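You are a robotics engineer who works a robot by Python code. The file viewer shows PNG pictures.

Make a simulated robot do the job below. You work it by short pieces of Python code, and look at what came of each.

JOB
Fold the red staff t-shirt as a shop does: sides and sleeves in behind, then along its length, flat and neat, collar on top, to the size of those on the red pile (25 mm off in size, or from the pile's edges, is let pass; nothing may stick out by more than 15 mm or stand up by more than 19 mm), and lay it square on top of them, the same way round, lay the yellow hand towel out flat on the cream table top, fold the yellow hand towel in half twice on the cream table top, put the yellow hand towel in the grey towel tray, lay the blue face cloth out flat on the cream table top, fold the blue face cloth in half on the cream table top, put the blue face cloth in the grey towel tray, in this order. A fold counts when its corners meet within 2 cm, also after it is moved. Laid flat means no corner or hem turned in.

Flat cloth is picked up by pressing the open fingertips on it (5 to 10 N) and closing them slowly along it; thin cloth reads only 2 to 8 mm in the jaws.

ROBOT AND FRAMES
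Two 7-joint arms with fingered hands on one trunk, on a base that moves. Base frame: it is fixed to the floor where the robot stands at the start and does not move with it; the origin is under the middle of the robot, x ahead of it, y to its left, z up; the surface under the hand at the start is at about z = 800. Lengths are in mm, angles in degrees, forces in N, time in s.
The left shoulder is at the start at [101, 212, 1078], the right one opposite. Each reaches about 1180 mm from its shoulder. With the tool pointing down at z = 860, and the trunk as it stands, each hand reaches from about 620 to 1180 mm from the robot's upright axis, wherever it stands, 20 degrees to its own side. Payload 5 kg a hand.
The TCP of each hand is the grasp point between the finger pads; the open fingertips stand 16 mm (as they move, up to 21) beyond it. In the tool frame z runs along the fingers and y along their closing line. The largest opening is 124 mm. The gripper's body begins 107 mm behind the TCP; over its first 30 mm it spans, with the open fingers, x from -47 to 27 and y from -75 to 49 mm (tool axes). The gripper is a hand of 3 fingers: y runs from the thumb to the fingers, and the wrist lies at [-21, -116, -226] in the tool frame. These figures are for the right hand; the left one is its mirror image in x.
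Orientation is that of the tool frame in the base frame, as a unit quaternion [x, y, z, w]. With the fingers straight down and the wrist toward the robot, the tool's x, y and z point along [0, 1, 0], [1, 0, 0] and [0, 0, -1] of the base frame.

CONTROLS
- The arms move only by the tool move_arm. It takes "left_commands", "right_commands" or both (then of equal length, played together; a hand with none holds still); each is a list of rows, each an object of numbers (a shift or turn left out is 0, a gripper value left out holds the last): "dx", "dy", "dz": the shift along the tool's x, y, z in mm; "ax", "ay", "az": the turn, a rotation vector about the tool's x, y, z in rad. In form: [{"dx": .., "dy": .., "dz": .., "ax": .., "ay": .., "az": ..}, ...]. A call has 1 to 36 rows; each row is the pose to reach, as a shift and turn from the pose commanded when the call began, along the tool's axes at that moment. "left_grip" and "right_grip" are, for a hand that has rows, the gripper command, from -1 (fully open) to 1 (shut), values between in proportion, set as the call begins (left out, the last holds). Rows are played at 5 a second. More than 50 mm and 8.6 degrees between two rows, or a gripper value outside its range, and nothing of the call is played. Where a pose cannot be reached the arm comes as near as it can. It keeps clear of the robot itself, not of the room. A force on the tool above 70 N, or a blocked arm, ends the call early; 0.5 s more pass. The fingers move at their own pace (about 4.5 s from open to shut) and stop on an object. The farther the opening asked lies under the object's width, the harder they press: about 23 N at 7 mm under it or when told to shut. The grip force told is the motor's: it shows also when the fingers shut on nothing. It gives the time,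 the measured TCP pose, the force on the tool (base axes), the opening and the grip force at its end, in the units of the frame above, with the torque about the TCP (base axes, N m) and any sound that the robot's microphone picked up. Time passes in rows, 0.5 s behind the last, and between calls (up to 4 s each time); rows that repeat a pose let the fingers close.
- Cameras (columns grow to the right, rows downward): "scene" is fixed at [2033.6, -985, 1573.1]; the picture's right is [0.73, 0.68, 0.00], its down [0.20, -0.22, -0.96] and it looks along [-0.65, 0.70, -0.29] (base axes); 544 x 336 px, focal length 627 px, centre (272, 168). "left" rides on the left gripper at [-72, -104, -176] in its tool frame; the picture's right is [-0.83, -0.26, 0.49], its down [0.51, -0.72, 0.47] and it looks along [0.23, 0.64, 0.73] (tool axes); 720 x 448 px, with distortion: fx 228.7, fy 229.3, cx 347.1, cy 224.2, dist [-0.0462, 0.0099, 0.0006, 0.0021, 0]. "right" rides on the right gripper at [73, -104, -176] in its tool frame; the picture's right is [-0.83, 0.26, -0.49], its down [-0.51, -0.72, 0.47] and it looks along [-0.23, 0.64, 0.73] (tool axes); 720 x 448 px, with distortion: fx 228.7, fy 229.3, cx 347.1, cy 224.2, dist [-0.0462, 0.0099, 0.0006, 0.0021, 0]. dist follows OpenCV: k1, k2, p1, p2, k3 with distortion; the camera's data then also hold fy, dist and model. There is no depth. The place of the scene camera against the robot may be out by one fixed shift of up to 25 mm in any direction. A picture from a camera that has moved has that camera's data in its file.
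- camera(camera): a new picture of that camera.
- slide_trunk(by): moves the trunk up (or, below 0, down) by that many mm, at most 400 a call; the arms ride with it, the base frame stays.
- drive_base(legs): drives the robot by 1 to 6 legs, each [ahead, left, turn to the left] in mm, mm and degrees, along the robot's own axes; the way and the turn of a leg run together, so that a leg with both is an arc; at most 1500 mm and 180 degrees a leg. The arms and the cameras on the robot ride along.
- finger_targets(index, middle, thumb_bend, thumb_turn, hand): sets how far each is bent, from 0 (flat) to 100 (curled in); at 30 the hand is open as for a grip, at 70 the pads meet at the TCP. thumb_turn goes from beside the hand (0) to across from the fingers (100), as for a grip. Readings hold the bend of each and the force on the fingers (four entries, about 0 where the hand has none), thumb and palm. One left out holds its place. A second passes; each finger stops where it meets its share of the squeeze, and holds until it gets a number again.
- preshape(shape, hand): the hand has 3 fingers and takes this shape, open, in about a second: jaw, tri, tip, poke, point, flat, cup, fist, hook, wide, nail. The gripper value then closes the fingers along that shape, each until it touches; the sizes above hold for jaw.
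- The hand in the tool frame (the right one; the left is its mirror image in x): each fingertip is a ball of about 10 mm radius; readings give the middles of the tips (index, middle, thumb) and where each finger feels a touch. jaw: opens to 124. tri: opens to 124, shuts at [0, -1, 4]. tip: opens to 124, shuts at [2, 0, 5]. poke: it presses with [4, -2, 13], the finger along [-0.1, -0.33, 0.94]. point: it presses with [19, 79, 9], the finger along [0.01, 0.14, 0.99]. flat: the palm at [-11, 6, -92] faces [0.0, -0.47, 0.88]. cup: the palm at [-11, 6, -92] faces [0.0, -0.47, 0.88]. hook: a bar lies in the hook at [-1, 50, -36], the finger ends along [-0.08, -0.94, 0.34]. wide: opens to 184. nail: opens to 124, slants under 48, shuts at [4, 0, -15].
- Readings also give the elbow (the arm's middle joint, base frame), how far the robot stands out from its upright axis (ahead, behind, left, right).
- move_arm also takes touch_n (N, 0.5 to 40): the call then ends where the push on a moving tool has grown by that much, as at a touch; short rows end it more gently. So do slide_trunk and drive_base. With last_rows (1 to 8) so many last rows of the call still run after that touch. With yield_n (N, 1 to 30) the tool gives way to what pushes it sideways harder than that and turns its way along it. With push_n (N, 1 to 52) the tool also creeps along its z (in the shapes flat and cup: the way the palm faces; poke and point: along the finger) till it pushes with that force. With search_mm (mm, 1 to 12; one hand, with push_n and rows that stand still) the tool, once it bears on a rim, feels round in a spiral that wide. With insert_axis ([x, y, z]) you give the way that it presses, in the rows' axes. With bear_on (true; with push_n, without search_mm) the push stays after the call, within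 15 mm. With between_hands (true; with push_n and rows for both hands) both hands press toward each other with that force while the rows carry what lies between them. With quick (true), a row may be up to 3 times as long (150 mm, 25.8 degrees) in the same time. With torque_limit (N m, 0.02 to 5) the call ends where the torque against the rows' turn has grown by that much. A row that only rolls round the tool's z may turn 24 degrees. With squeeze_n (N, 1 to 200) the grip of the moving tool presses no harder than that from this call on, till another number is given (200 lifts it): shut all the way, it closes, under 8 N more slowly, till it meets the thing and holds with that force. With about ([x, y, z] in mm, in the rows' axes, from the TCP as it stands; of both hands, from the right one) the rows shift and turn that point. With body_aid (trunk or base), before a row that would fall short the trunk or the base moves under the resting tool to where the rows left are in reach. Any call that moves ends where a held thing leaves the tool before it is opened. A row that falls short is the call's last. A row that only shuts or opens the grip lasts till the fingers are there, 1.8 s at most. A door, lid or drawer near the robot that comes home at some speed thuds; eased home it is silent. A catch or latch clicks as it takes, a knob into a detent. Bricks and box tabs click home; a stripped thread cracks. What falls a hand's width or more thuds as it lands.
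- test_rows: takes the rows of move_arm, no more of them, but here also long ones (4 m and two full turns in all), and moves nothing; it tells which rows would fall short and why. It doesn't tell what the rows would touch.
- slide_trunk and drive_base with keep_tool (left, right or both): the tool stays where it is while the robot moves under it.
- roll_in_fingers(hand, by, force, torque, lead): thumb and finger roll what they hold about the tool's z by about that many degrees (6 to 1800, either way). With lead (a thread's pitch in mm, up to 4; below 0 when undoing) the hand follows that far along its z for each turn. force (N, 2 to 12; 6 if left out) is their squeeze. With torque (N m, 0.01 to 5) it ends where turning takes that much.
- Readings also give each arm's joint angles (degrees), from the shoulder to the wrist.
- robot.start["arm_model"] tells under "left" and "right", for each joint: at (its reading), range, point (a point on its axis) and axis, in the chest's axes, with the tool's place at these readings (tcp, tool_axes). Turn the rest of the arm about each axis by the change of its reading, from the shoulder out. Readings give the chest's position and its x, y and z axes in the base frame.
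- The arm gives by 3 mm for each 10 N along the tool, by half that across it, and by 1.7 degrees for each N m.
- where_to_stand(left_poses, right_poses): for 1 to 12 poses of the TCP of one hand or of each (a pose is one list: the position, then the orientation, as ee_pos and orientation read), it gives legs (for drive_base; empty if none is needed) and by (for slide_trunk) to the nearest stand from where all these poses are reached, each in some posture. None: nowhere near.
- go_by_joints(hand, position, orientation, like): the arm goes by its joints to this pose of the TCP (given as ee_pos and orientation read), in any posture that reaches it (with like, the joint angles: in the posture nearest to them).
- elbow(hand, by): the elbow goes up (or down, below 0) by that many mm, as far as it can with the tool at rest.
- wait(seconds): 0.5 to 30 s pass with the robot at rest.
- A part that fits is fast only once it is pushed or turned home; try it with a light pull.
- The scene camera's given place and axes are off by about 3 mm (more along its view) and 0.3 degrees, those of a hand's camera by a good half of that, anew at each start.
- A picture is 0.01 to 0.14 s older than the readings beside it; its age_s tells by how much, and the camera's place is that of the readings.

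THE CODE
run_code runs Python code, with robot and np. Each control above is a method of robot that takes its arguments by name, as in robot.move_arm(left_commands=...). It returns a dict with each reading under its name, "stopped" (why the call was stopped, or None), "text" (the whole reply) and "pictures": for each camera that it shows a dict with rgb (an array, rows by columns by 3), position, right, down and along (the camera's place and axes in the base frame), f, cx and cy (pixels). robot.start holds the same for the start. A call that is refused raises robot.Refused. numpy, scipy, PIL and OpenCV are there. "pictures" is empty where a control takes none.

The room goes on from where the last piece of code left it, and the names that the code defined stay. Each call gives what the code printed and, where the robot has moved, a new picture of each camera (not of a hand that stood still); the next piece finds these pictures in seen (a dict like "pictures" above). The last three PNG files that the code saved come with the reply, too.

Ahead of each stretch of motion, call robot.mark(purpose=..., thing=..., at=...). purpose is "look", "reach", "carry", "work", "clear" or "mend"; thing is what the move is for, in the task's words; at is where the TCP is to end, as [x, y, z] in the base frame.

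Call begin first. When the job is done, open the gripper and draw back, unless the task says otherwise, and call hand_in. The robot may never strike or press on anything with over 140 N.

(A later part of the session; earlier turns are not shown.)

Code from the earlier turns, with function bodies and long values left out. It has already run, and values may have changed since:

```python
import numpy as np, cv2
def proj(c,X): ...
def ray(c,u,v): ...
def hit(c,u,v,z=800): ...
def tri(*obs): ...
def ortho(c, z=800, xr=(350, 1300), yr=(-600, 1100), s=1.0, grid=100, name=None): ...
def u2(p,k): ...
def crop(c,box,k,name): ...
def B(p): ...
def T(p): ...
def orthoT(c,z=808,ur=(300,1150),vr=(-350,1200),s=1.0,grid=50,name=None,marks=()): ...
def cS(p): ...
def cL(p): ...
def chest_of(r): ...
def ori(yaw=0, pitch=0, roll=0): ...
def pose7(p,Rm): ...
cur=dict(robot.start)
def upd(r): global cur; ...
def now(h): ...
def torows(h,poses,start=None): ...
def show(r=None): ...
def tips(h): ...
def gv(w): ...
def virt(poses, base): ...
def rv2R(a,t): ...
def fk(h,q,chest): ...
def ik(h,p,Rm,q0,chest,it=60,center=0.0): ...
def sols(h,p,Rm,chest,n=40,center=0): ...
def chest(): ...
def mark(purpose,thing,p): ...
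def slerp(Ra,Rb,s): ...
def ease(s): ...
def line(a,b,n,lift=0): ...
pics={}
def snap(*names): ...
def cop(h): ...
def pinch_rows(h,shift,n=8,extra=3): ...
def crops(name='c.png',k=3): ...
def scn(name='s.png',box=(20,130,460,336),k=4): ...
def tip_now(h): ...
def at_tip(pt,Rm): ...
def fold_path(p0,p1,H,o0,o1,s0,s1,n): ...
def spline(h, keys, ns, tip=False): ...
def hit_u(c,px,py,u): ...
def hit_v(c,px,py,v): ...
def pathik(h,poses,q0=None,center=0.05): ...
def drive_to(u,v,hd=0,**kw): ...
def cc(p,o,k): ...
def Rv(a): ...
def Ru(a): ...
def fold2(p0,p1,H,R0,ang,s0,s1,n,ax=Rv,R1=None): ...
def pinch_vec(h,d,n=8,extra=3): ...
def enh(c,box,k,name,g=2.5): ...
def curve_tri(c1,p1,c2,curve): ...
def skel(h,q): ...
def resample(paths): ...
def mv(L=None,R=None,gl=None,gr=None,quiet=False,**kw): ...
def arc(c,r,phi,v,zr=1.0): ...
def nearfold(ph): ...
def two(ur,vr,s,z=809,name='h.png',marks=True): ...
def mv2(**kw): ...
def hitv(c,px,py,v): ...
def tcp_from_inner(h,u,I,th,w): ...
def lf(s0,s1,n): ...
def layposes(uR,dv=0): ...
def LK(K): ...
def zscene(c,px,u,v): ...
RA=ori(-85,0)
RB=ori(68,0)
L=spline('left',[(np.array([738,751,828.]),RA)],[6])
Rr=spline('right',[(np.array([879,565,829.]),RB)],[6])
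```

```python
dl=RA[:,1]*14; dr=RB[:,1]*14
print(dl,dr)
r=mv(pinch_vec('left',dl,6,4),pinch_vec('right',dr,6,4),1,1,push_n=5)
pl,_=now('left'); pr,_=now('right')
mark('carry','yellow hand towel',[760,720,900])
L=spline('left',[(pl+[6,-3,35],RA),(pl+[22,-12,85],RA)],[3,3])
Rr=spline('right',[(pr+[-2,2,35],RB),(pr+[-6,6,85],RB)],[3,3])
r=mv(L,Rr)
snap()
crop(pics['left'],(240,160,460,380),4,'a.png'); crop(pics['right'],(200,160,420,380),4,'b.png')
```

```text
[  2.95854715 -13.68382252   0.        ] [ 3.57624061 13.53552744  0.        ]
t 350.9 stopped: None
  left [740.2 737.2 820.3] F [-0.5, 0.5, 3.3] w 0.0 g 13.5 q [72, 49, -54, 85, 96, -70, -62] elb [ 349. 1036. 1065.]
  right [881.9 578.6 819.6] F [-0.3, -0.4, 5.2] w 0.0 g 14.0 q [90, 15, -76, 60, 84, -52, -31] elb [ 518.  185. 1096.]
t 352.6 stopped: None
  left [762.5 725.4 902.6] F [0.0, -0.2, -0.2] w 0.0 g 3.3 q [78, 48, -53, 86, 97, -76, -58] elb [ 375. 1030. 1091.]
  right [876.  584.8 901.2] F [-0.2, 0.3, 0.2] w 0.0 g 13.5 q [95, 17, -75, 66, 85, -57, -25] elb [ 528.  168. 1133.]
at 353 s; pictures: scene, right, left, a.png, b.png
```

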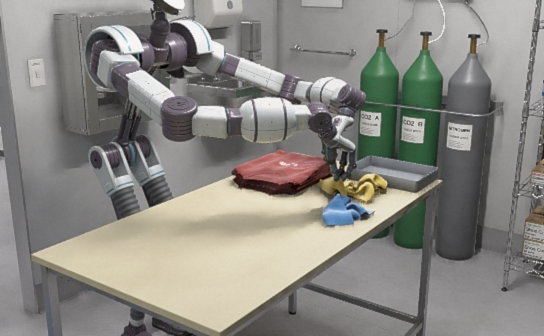

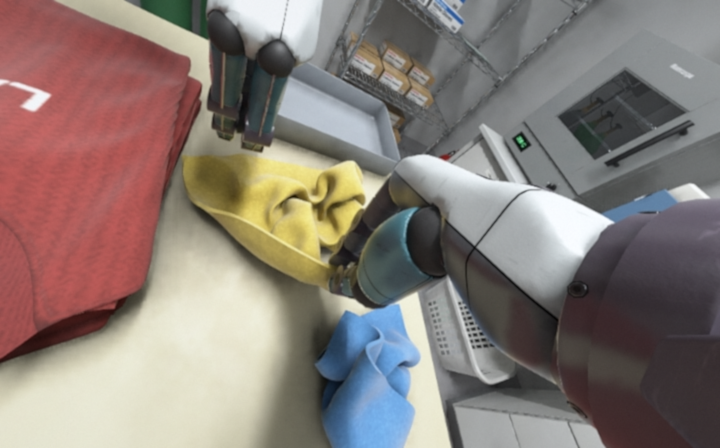

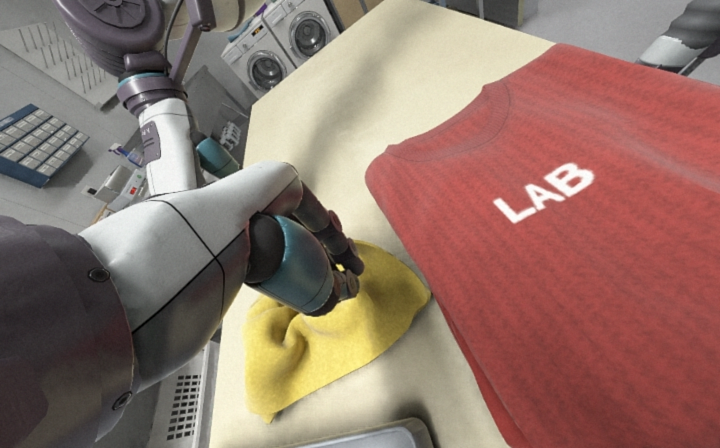

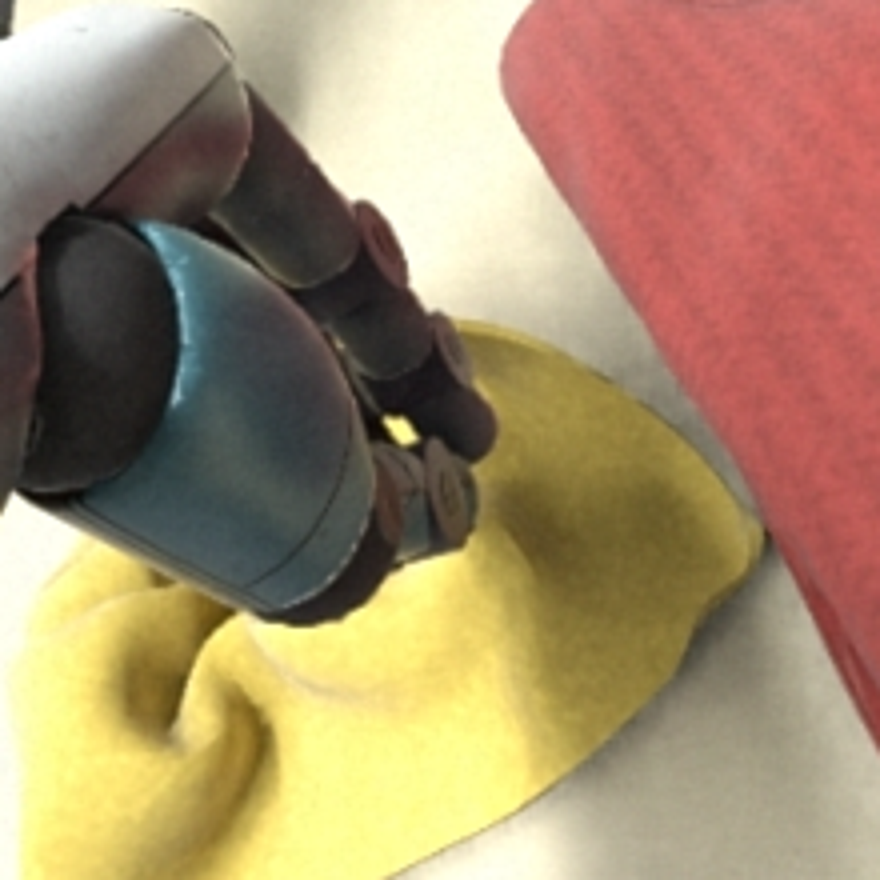

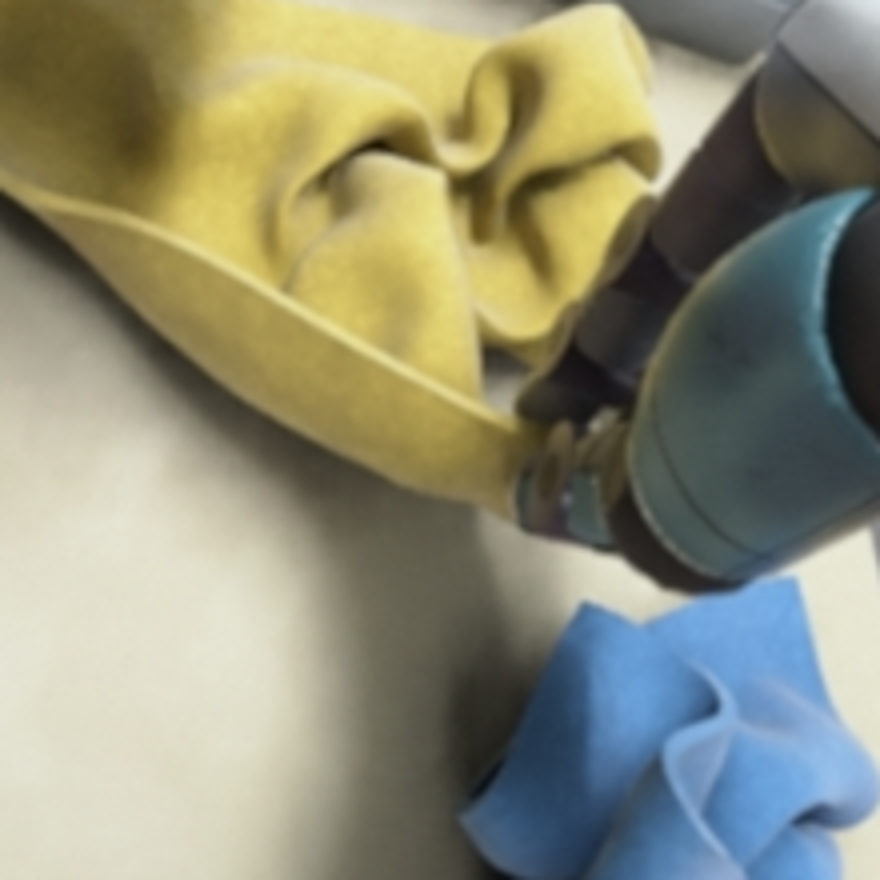

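```python
two((660,980),(480,860),2.4,z=812)
for a,b in [((431.5,295),(183,157))]:
    X,res=tri((pics['left'],)+a,(pics['right'],)+b); print(T(X),res)
crop(pics['right'],(160,120,300,260),7,'b.png'); crop(pics['left'],(320,230,460,370),7,'a.png')
print({k:v for k,v in cur.items()} .keys())
```

```text
[705.06046819 744.73732639 813.0235103 ] [np.float64(3.6), np.float64(3.6)]
dict_keys(['stopped', 'text', 'clock', 'left_ee_pos', 'left_orientation', 'left_contact_force', 'left_moment', 'left_gripper_width', 'left_grip_force', 'left_shape', 'left_bend', 'left_finger forces', 'left_fingertips', 'left_joint angles', 'left_elbow', 'right_ee_pos', 'right_orientation', 'right_contact_force', 'right_moment', 'right_gripper_width', 'right_grip_force', 'right_shape', 'right_bend', 'right_finger forces', 'right_fingertips', 'right_joint angles', 'right_elbow', 'trunk travel left (down, up)', 'robot x, y, heading', 'stands out', 'chest position', 'chest axes', 'pictures', 'arm_model', "left joints allow a turn about the tool's z of", "right joints allow a turn about the tool's z of", 'left_mean force', 'right_mean force', 'left_touch', 'stopped in row 8 (left hand)', 'left_still pressing with', 'stopped in row 4 (left hand)', 'right hand out of reach, approached as far as the arm can', 'right_touch', 'stopped in row 3 (left hand)'])
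at 353 s; pictures: h.png, b.png, a.png
```

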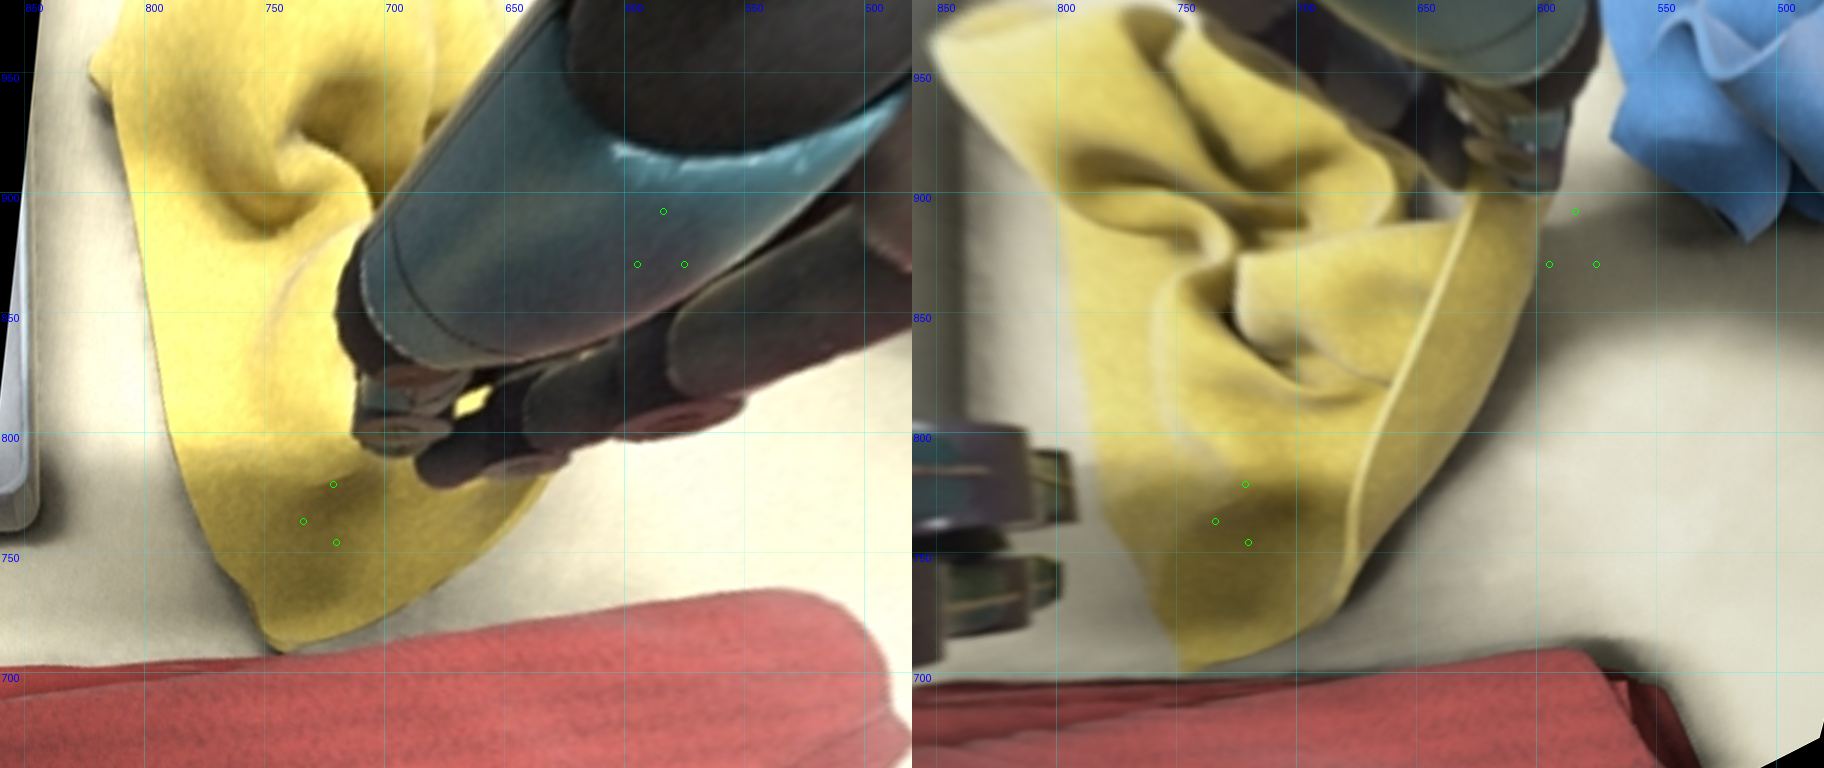

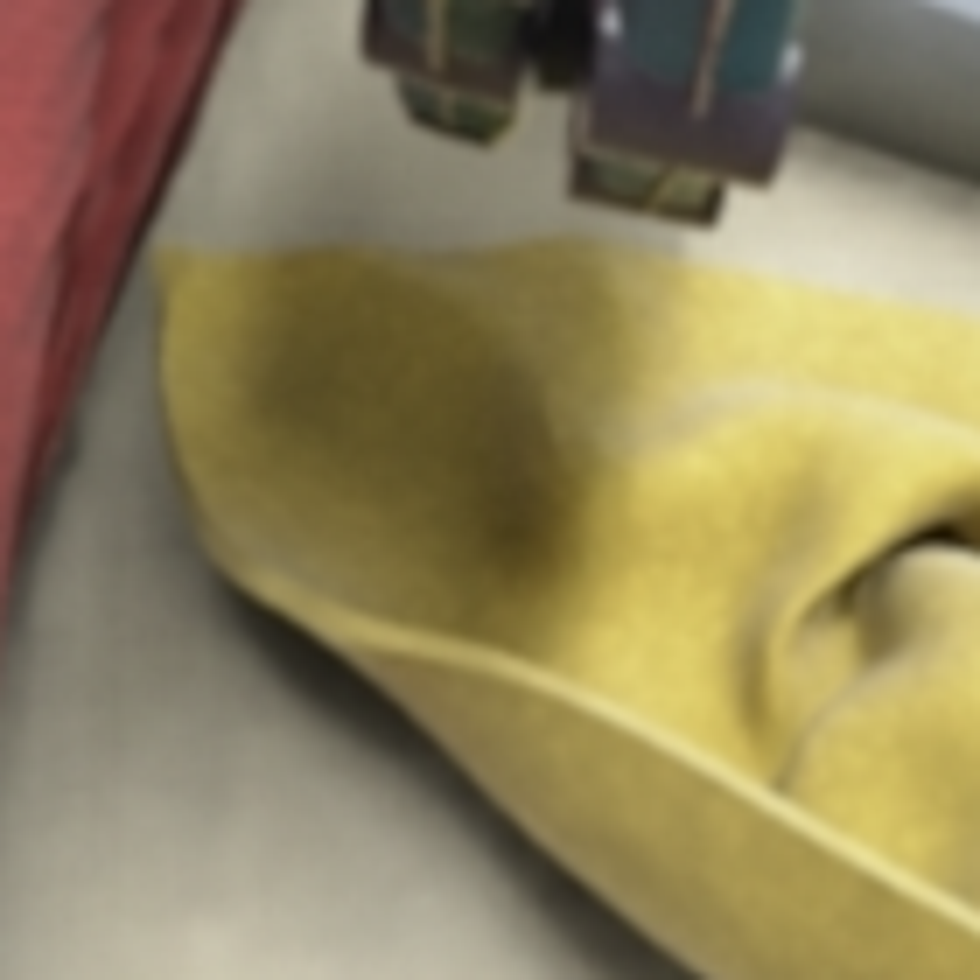

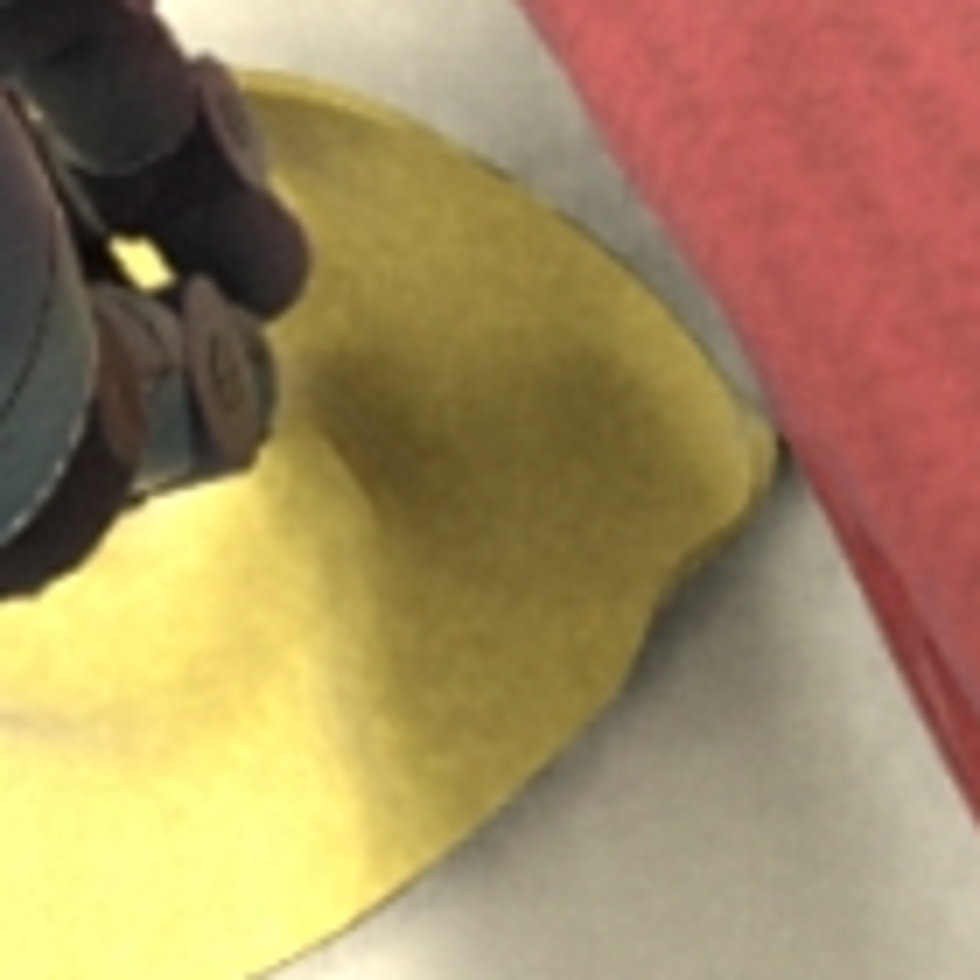

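```python
RA=ori(-82,6)
mark('mend','yellow hand towel corner',[737,750,820])
L=spline('left',[(np.array([741,746,862.]),RA),(np.array([737,751,828.]),RA)],[6,4])
r=mv(L,None,gv(36))
r=mv([L[-1]]*6,None,push_n=7)
snap()
print(tips('left'),cur['left_finger forces'])
crop(pics['left'],(280,180,460,360),5,'a.png'); crop(pics['right'],(140,80,320,260),5,'b.png')
```

```text
t 354.9 stopped: None
  left [737.4 750.9 827.5] F [-0.3, -0.1, -0.5] w 37.0 g 0.0 q [68, 51, -50, 86, 101, -68, -65] elb [ 326. 1051. 1060.]
  right [876.1 584.7 901.4] F [-0.6, 0.2, 0.5] w 0.0 g 14.1 q [95, 17, -75, 67, 85, -57, -25] elb [ 528.  168. 1132.]
t 356.3 stopped: None
  left [736.6 750.4 821. ] F [-0.9, 1.2, 7.5] w 37.6 g 0.0 q [68, 51, -50, 86, 101, -67, -65] elb [ 327. 1049. 1058.]
  right [875.5 584.7 901.6] F [-0.4, 0.3, 0.1] w 0.0 g 13.3 q [95, 17, -75, 67, 85, -57, -25] elb [ 528.  168. 1132.]
[[731.92283972 721.53343143 818.79693238]
 [755.40669167 724.73480355 819.89233816]
 [732.51703792 778.44909649 814.83284367]] [0.0, 0.0, 0.0, 0.0, 7.8, 0.0]
at 356 s; pictures: scene, left, a.png, b.png
```

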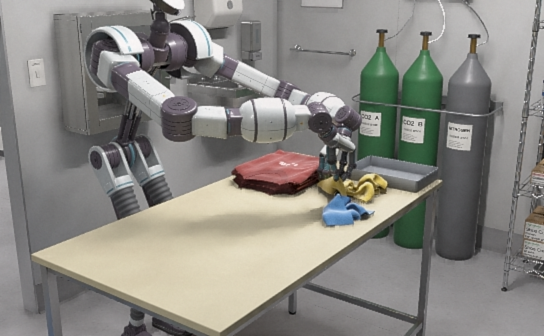

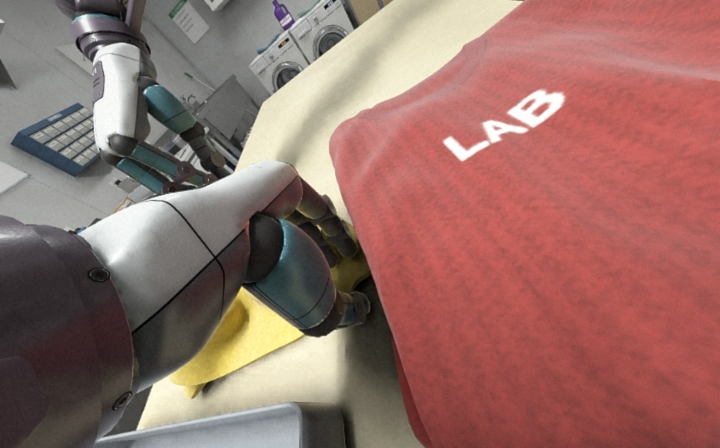

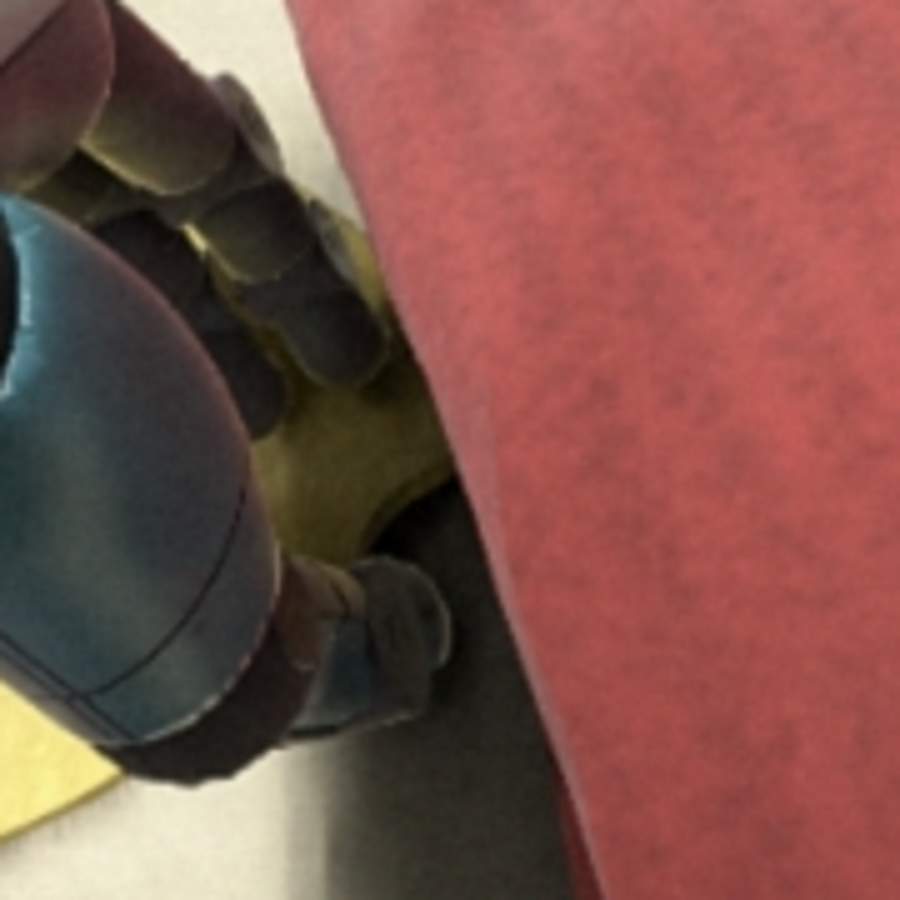

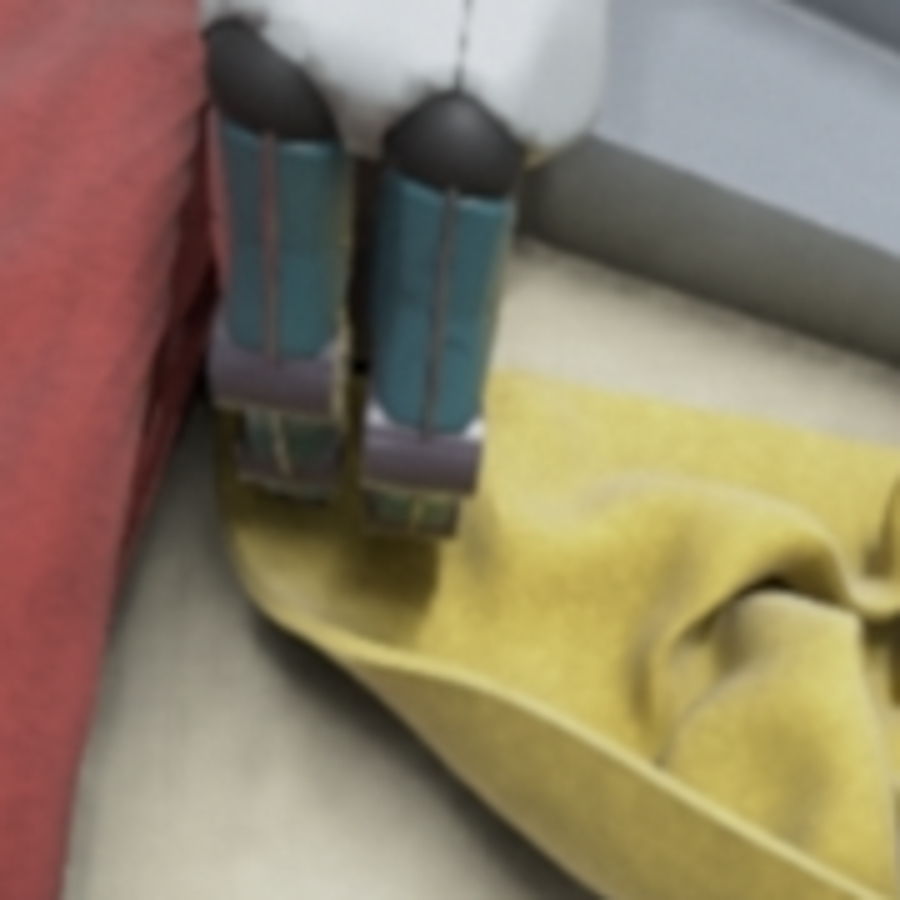

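```python
RA=ori(-82,2.5)
p,_=now('left'); p1=p+[0,0,-2.5]
r=mv([(p+[0,0,-1.2],ori(-82,4.2)),(p1,RA),(p1,RA)],None,push_n=7)
print(tips('left'),cur['left_finger forces'])
r=mv(pinch_vec('left',RA[:,1]*np.array([1,1,0])*10,6,4),None,1,push_n=7)
print(tips('left'),cur['left_finger forces'])
pl,_=now('left')
L=spline('left',[(pl+[5,-3,25],RA),(pl+[16,-10,65],RA)],[3,3])
r=mv(L,None)
snap()
crop(pics['left'],(280,180,460,360),5,'a.png'); crop(pics['right'],(140,80,320,260),5,'b.png')
```

```text
t 357.4 stopped: None
  left [736.8 749.6 819.8] F [-1.4, 0.7, 7.8] w 36.7 g 0.0 q [69, 50, -51, 86, 98, -68, -62] elb [ 331. 1048. 1061.]
  right [875.6 584.7 902. ] F [-0.2, 0.2, 0.4] w 0.0 g 14.4 q [95, 17, -75, 67, 85, -57, -25] elb [ 528.  168. 1132.]
[[732.91133342 720.19261196 816.18698759]
 [755.69279812 724.05010145 817.4810667 ]
 [733.50934584 777.72466658 815.80610305]] [0.0, 0.0, 0.1, 0.0, 6.6, 0.0]
t 359.9 stopped: None
  left [739.9 738.5 820.2] F [-1.4, -1.5, 6.4] w 0.0 g 14.5 q [69, 50, -51, 86, 98, -68, -62] elb [ 335. 1043. 1058.]
  right [875.6 584.6 901.9] F [-0.2, 0.6, 0.3] w 0.0 g 13.9 q [95, 17, -75, 67, 85, -57, -25] elb [ 528.  168. 1132.]
[[731.67047443 729.71635873 815.11254587]
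 [756.8875708  737.68943994 816.61854286]
 [740.06081928 742.27000549 816.97750331]] [0.0, 0.1, 0.0, 0.1, 0.0, 0.0]
t 361.5 stopped: None
  left [755.8 729.3 882.2] F [-0.4, -0.4, -0.5] w 0.0 g 13.9 q [74, 49, -51, 87, 97, -73, -57] elb [ 358. 1037. 1077.]
  right [876.3 584.7 901.5] F [-0.3, 0.5, 0.2] w 0.0 g 13.9 q [95, 17, -75, 67, 85, -57, -25] elb [ 528.  168. 1132.]
at 362 s; pictures: scene, left, a.png, b.png
```

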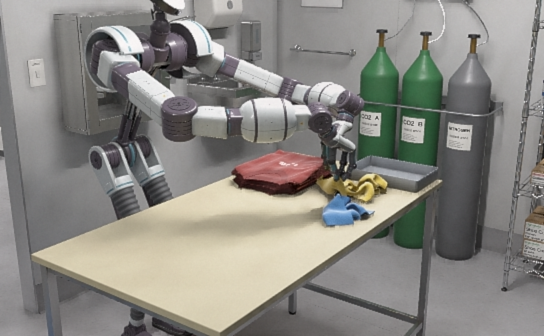

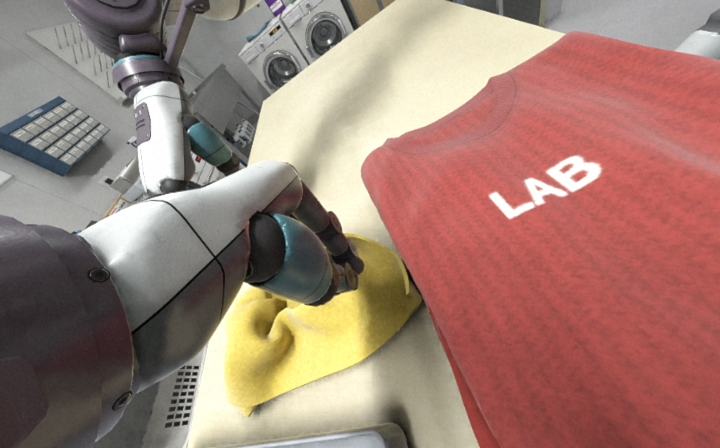

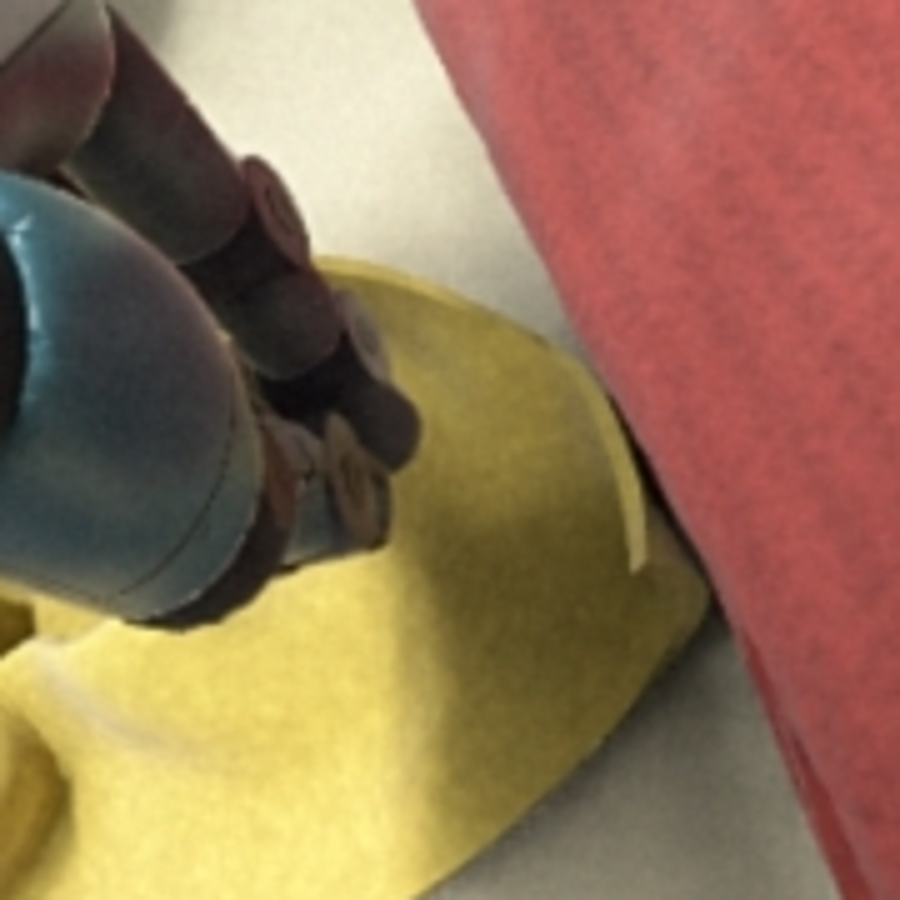

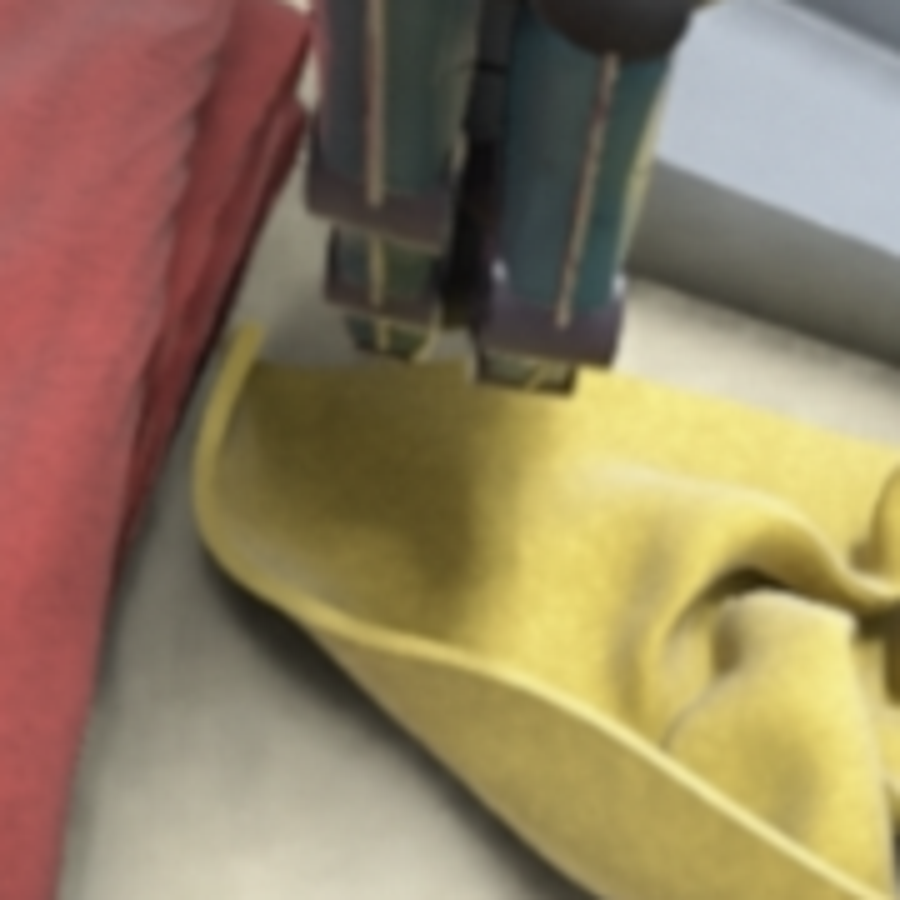

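```python
RB2=ori(60,12)
Rr=spline('right',[(np.array([960,590,968.]),RB2)],[12])
L=spline('left',[(np.array([755,745,925.]),ori(-60,0)),(np.array([760,745,925.]),ori(-15,0))],[5,7])
print(robot.test_rows(left_commands=torows('left',L),right_commands=torows('right',Rr))['text'][:100])
mark('mend','yellow hand towel',[960,590,968])
r=mv(L,Rr,gv(34),None)
snap(); Y2=dict(pics)
two((660,1020),(480,860),2.2,z=825)
```

```text
every row is in reach
left fingertips at the last pose, as now bent (base frame): [[666.0, 825.0, 91
t 365.8 stopped: None
  left [759.9 744.7 923.8] F [-0.3, 0.0, -0.3] w 33.4 g 0.0 q [72, 56, -52, 110, 50, -66, 32] elb [ 314. 1077. 1096.]
  right [960.1 590.4 968.3] F [-0.5, 0.4, 0.0] w 0.0 g 14.6 q [96, 14, -69, 58, 88, -49, -28] elb [ 537.  187. 1145.]
at 366 s; pictures: scene, right, left, h.png
```

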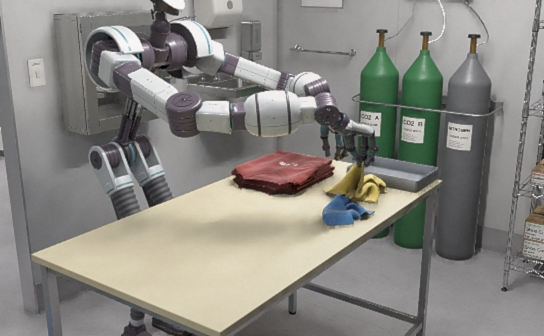

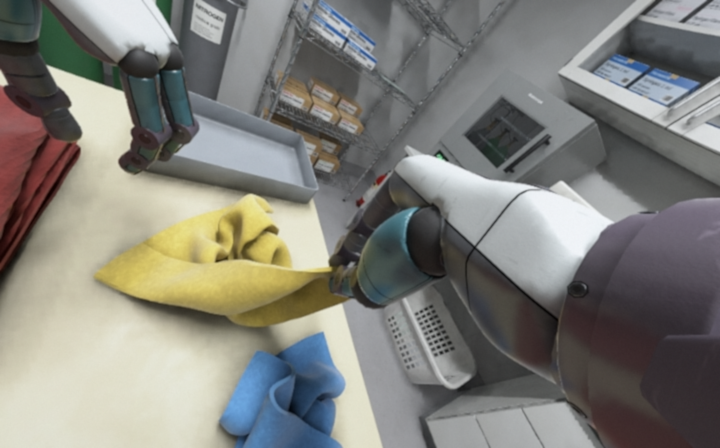

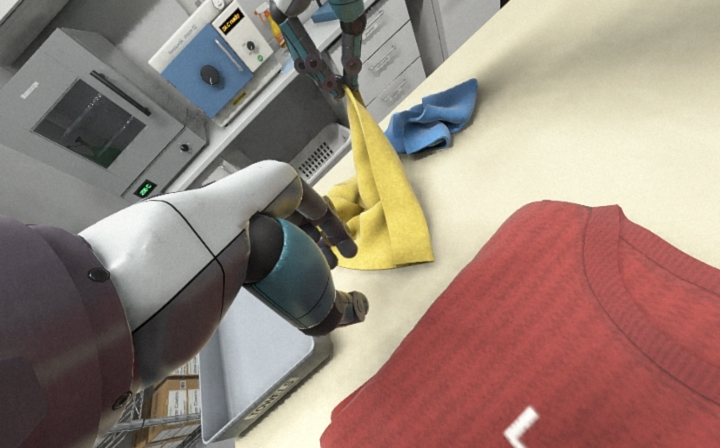

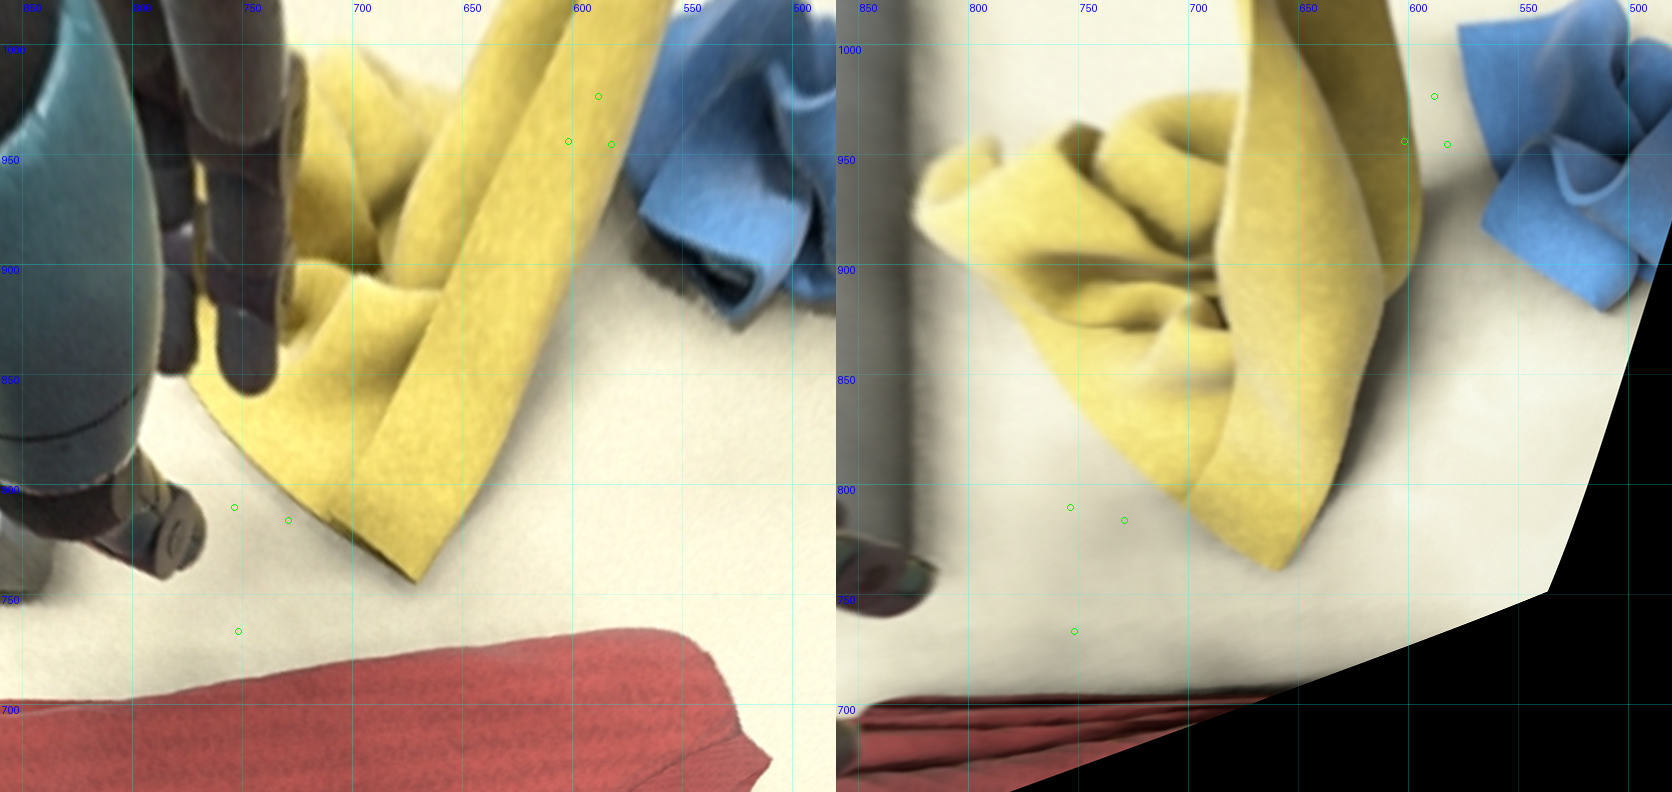

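```python
crop(pics['left'],(340,180,450,290),9,'a.png'); crop(pics['right'],(85,215,205,335),8,'b.png'); crop(pics['scene'],(310,150,400,215),12,'c.png')
```

```text
at 366 s; pictures: a.png, b.png, c.png
```

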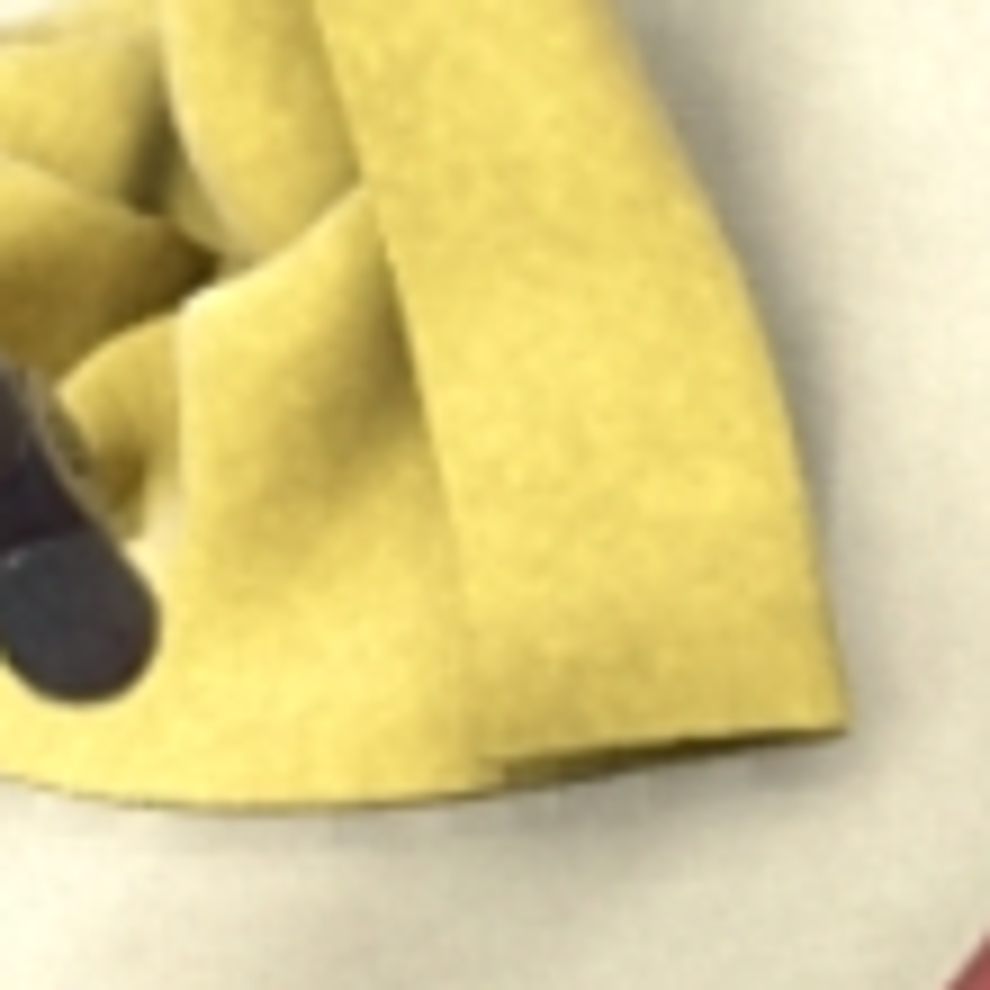

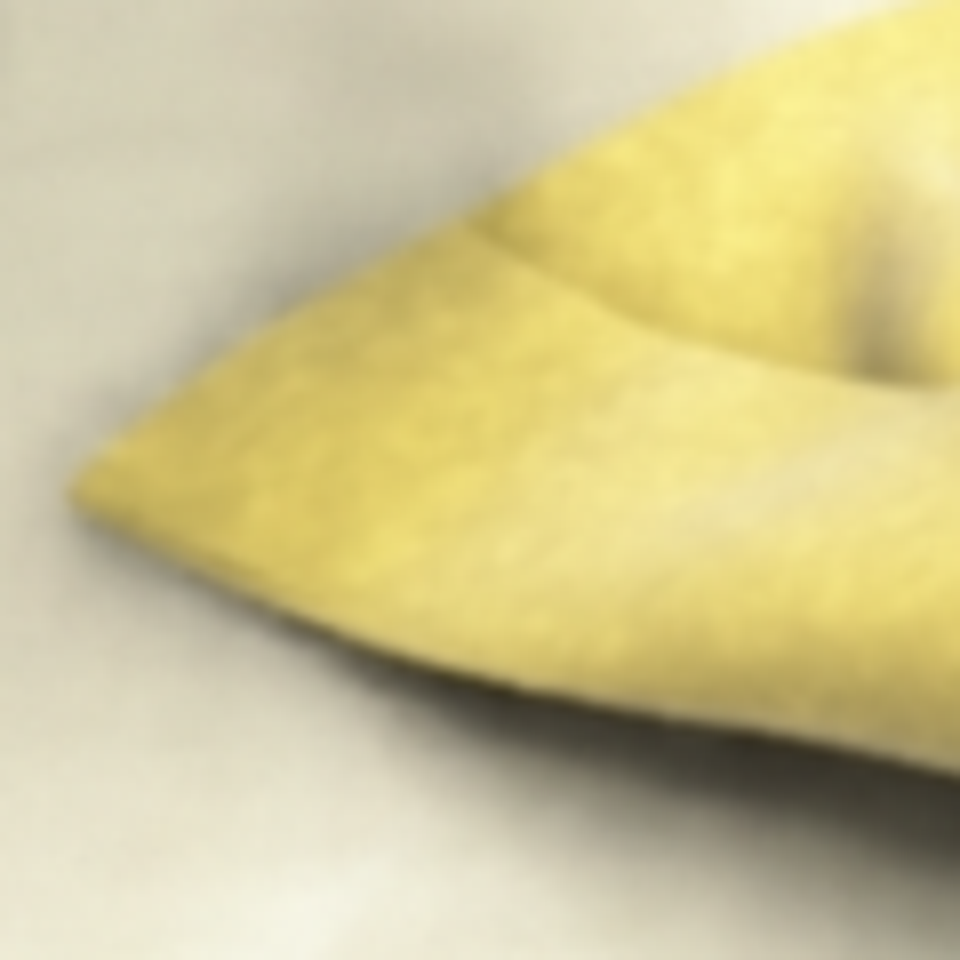

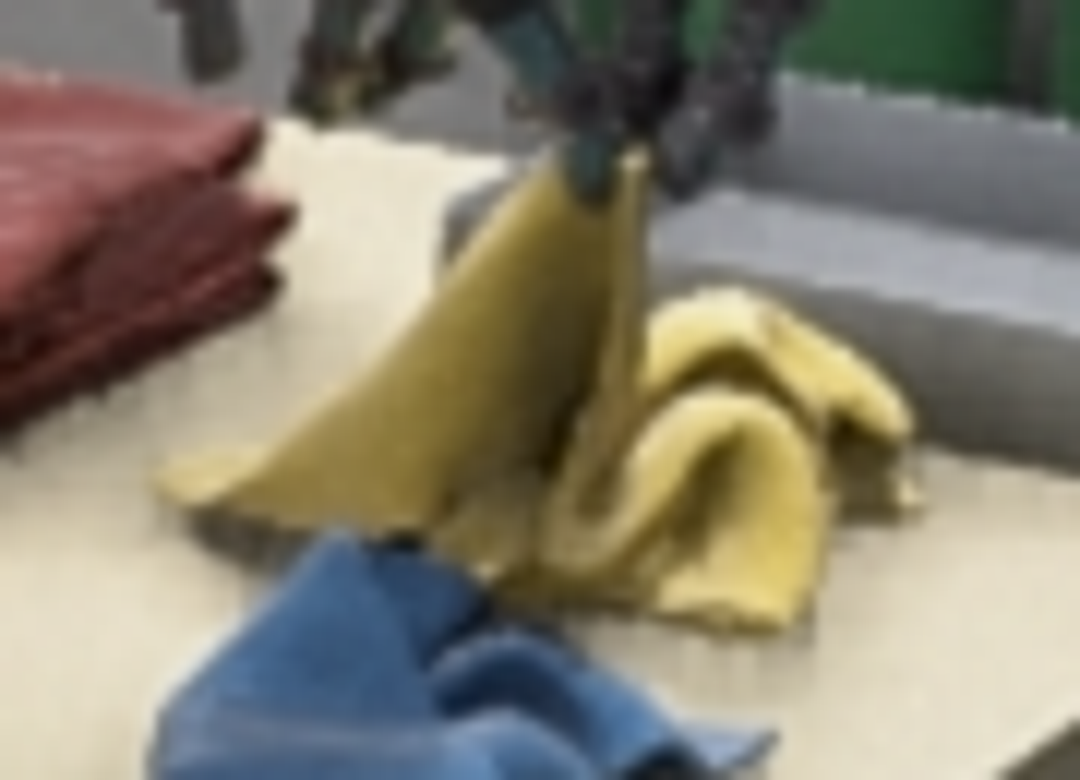

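```python
Rr=spline('right',[(np.array([890,545,1030.]),ori(38,6)),(np.array([805,480,1045.]),ori(8,0))],[7,7])
L=spline('left',[(np.array([765,765,945.]),ori(-5,0))],[14])
print(robot.test_rows(left_commands=torows('left',L),right_commands=torows('right',Rr))['text'][:100])
mark('carry','yellow hand towel',[805,480,1045])
r=mv(L,Rr,gv(50),None)
snap(); Y3=dict(pics)
crop(pics['scene'],(290,120,400,220),10,'c.png')
```

```text
every row is in reach
left fingertips at the last pose, as now bent (base frame): [[690.0, 847.0, 94
t 369.3 stopped: None
  left [764.8 765.2 944.8] F [-0.3, -0.4, -0.2] w 47.7 g 0.0 q [73, 56, -50, 110, 47, -72, 41] elb [ 318. 1078. 1101.]
  right [ 804.8  479.9 1045. ] F [-0.1, 0.4, 0.0] w 0.0 g 13.7 q [103, 32, -76, 102, 50, -81, 61] elb [ 500.   49. 1203.]
at 369 s; pictures: scene, right, left, c.png
```

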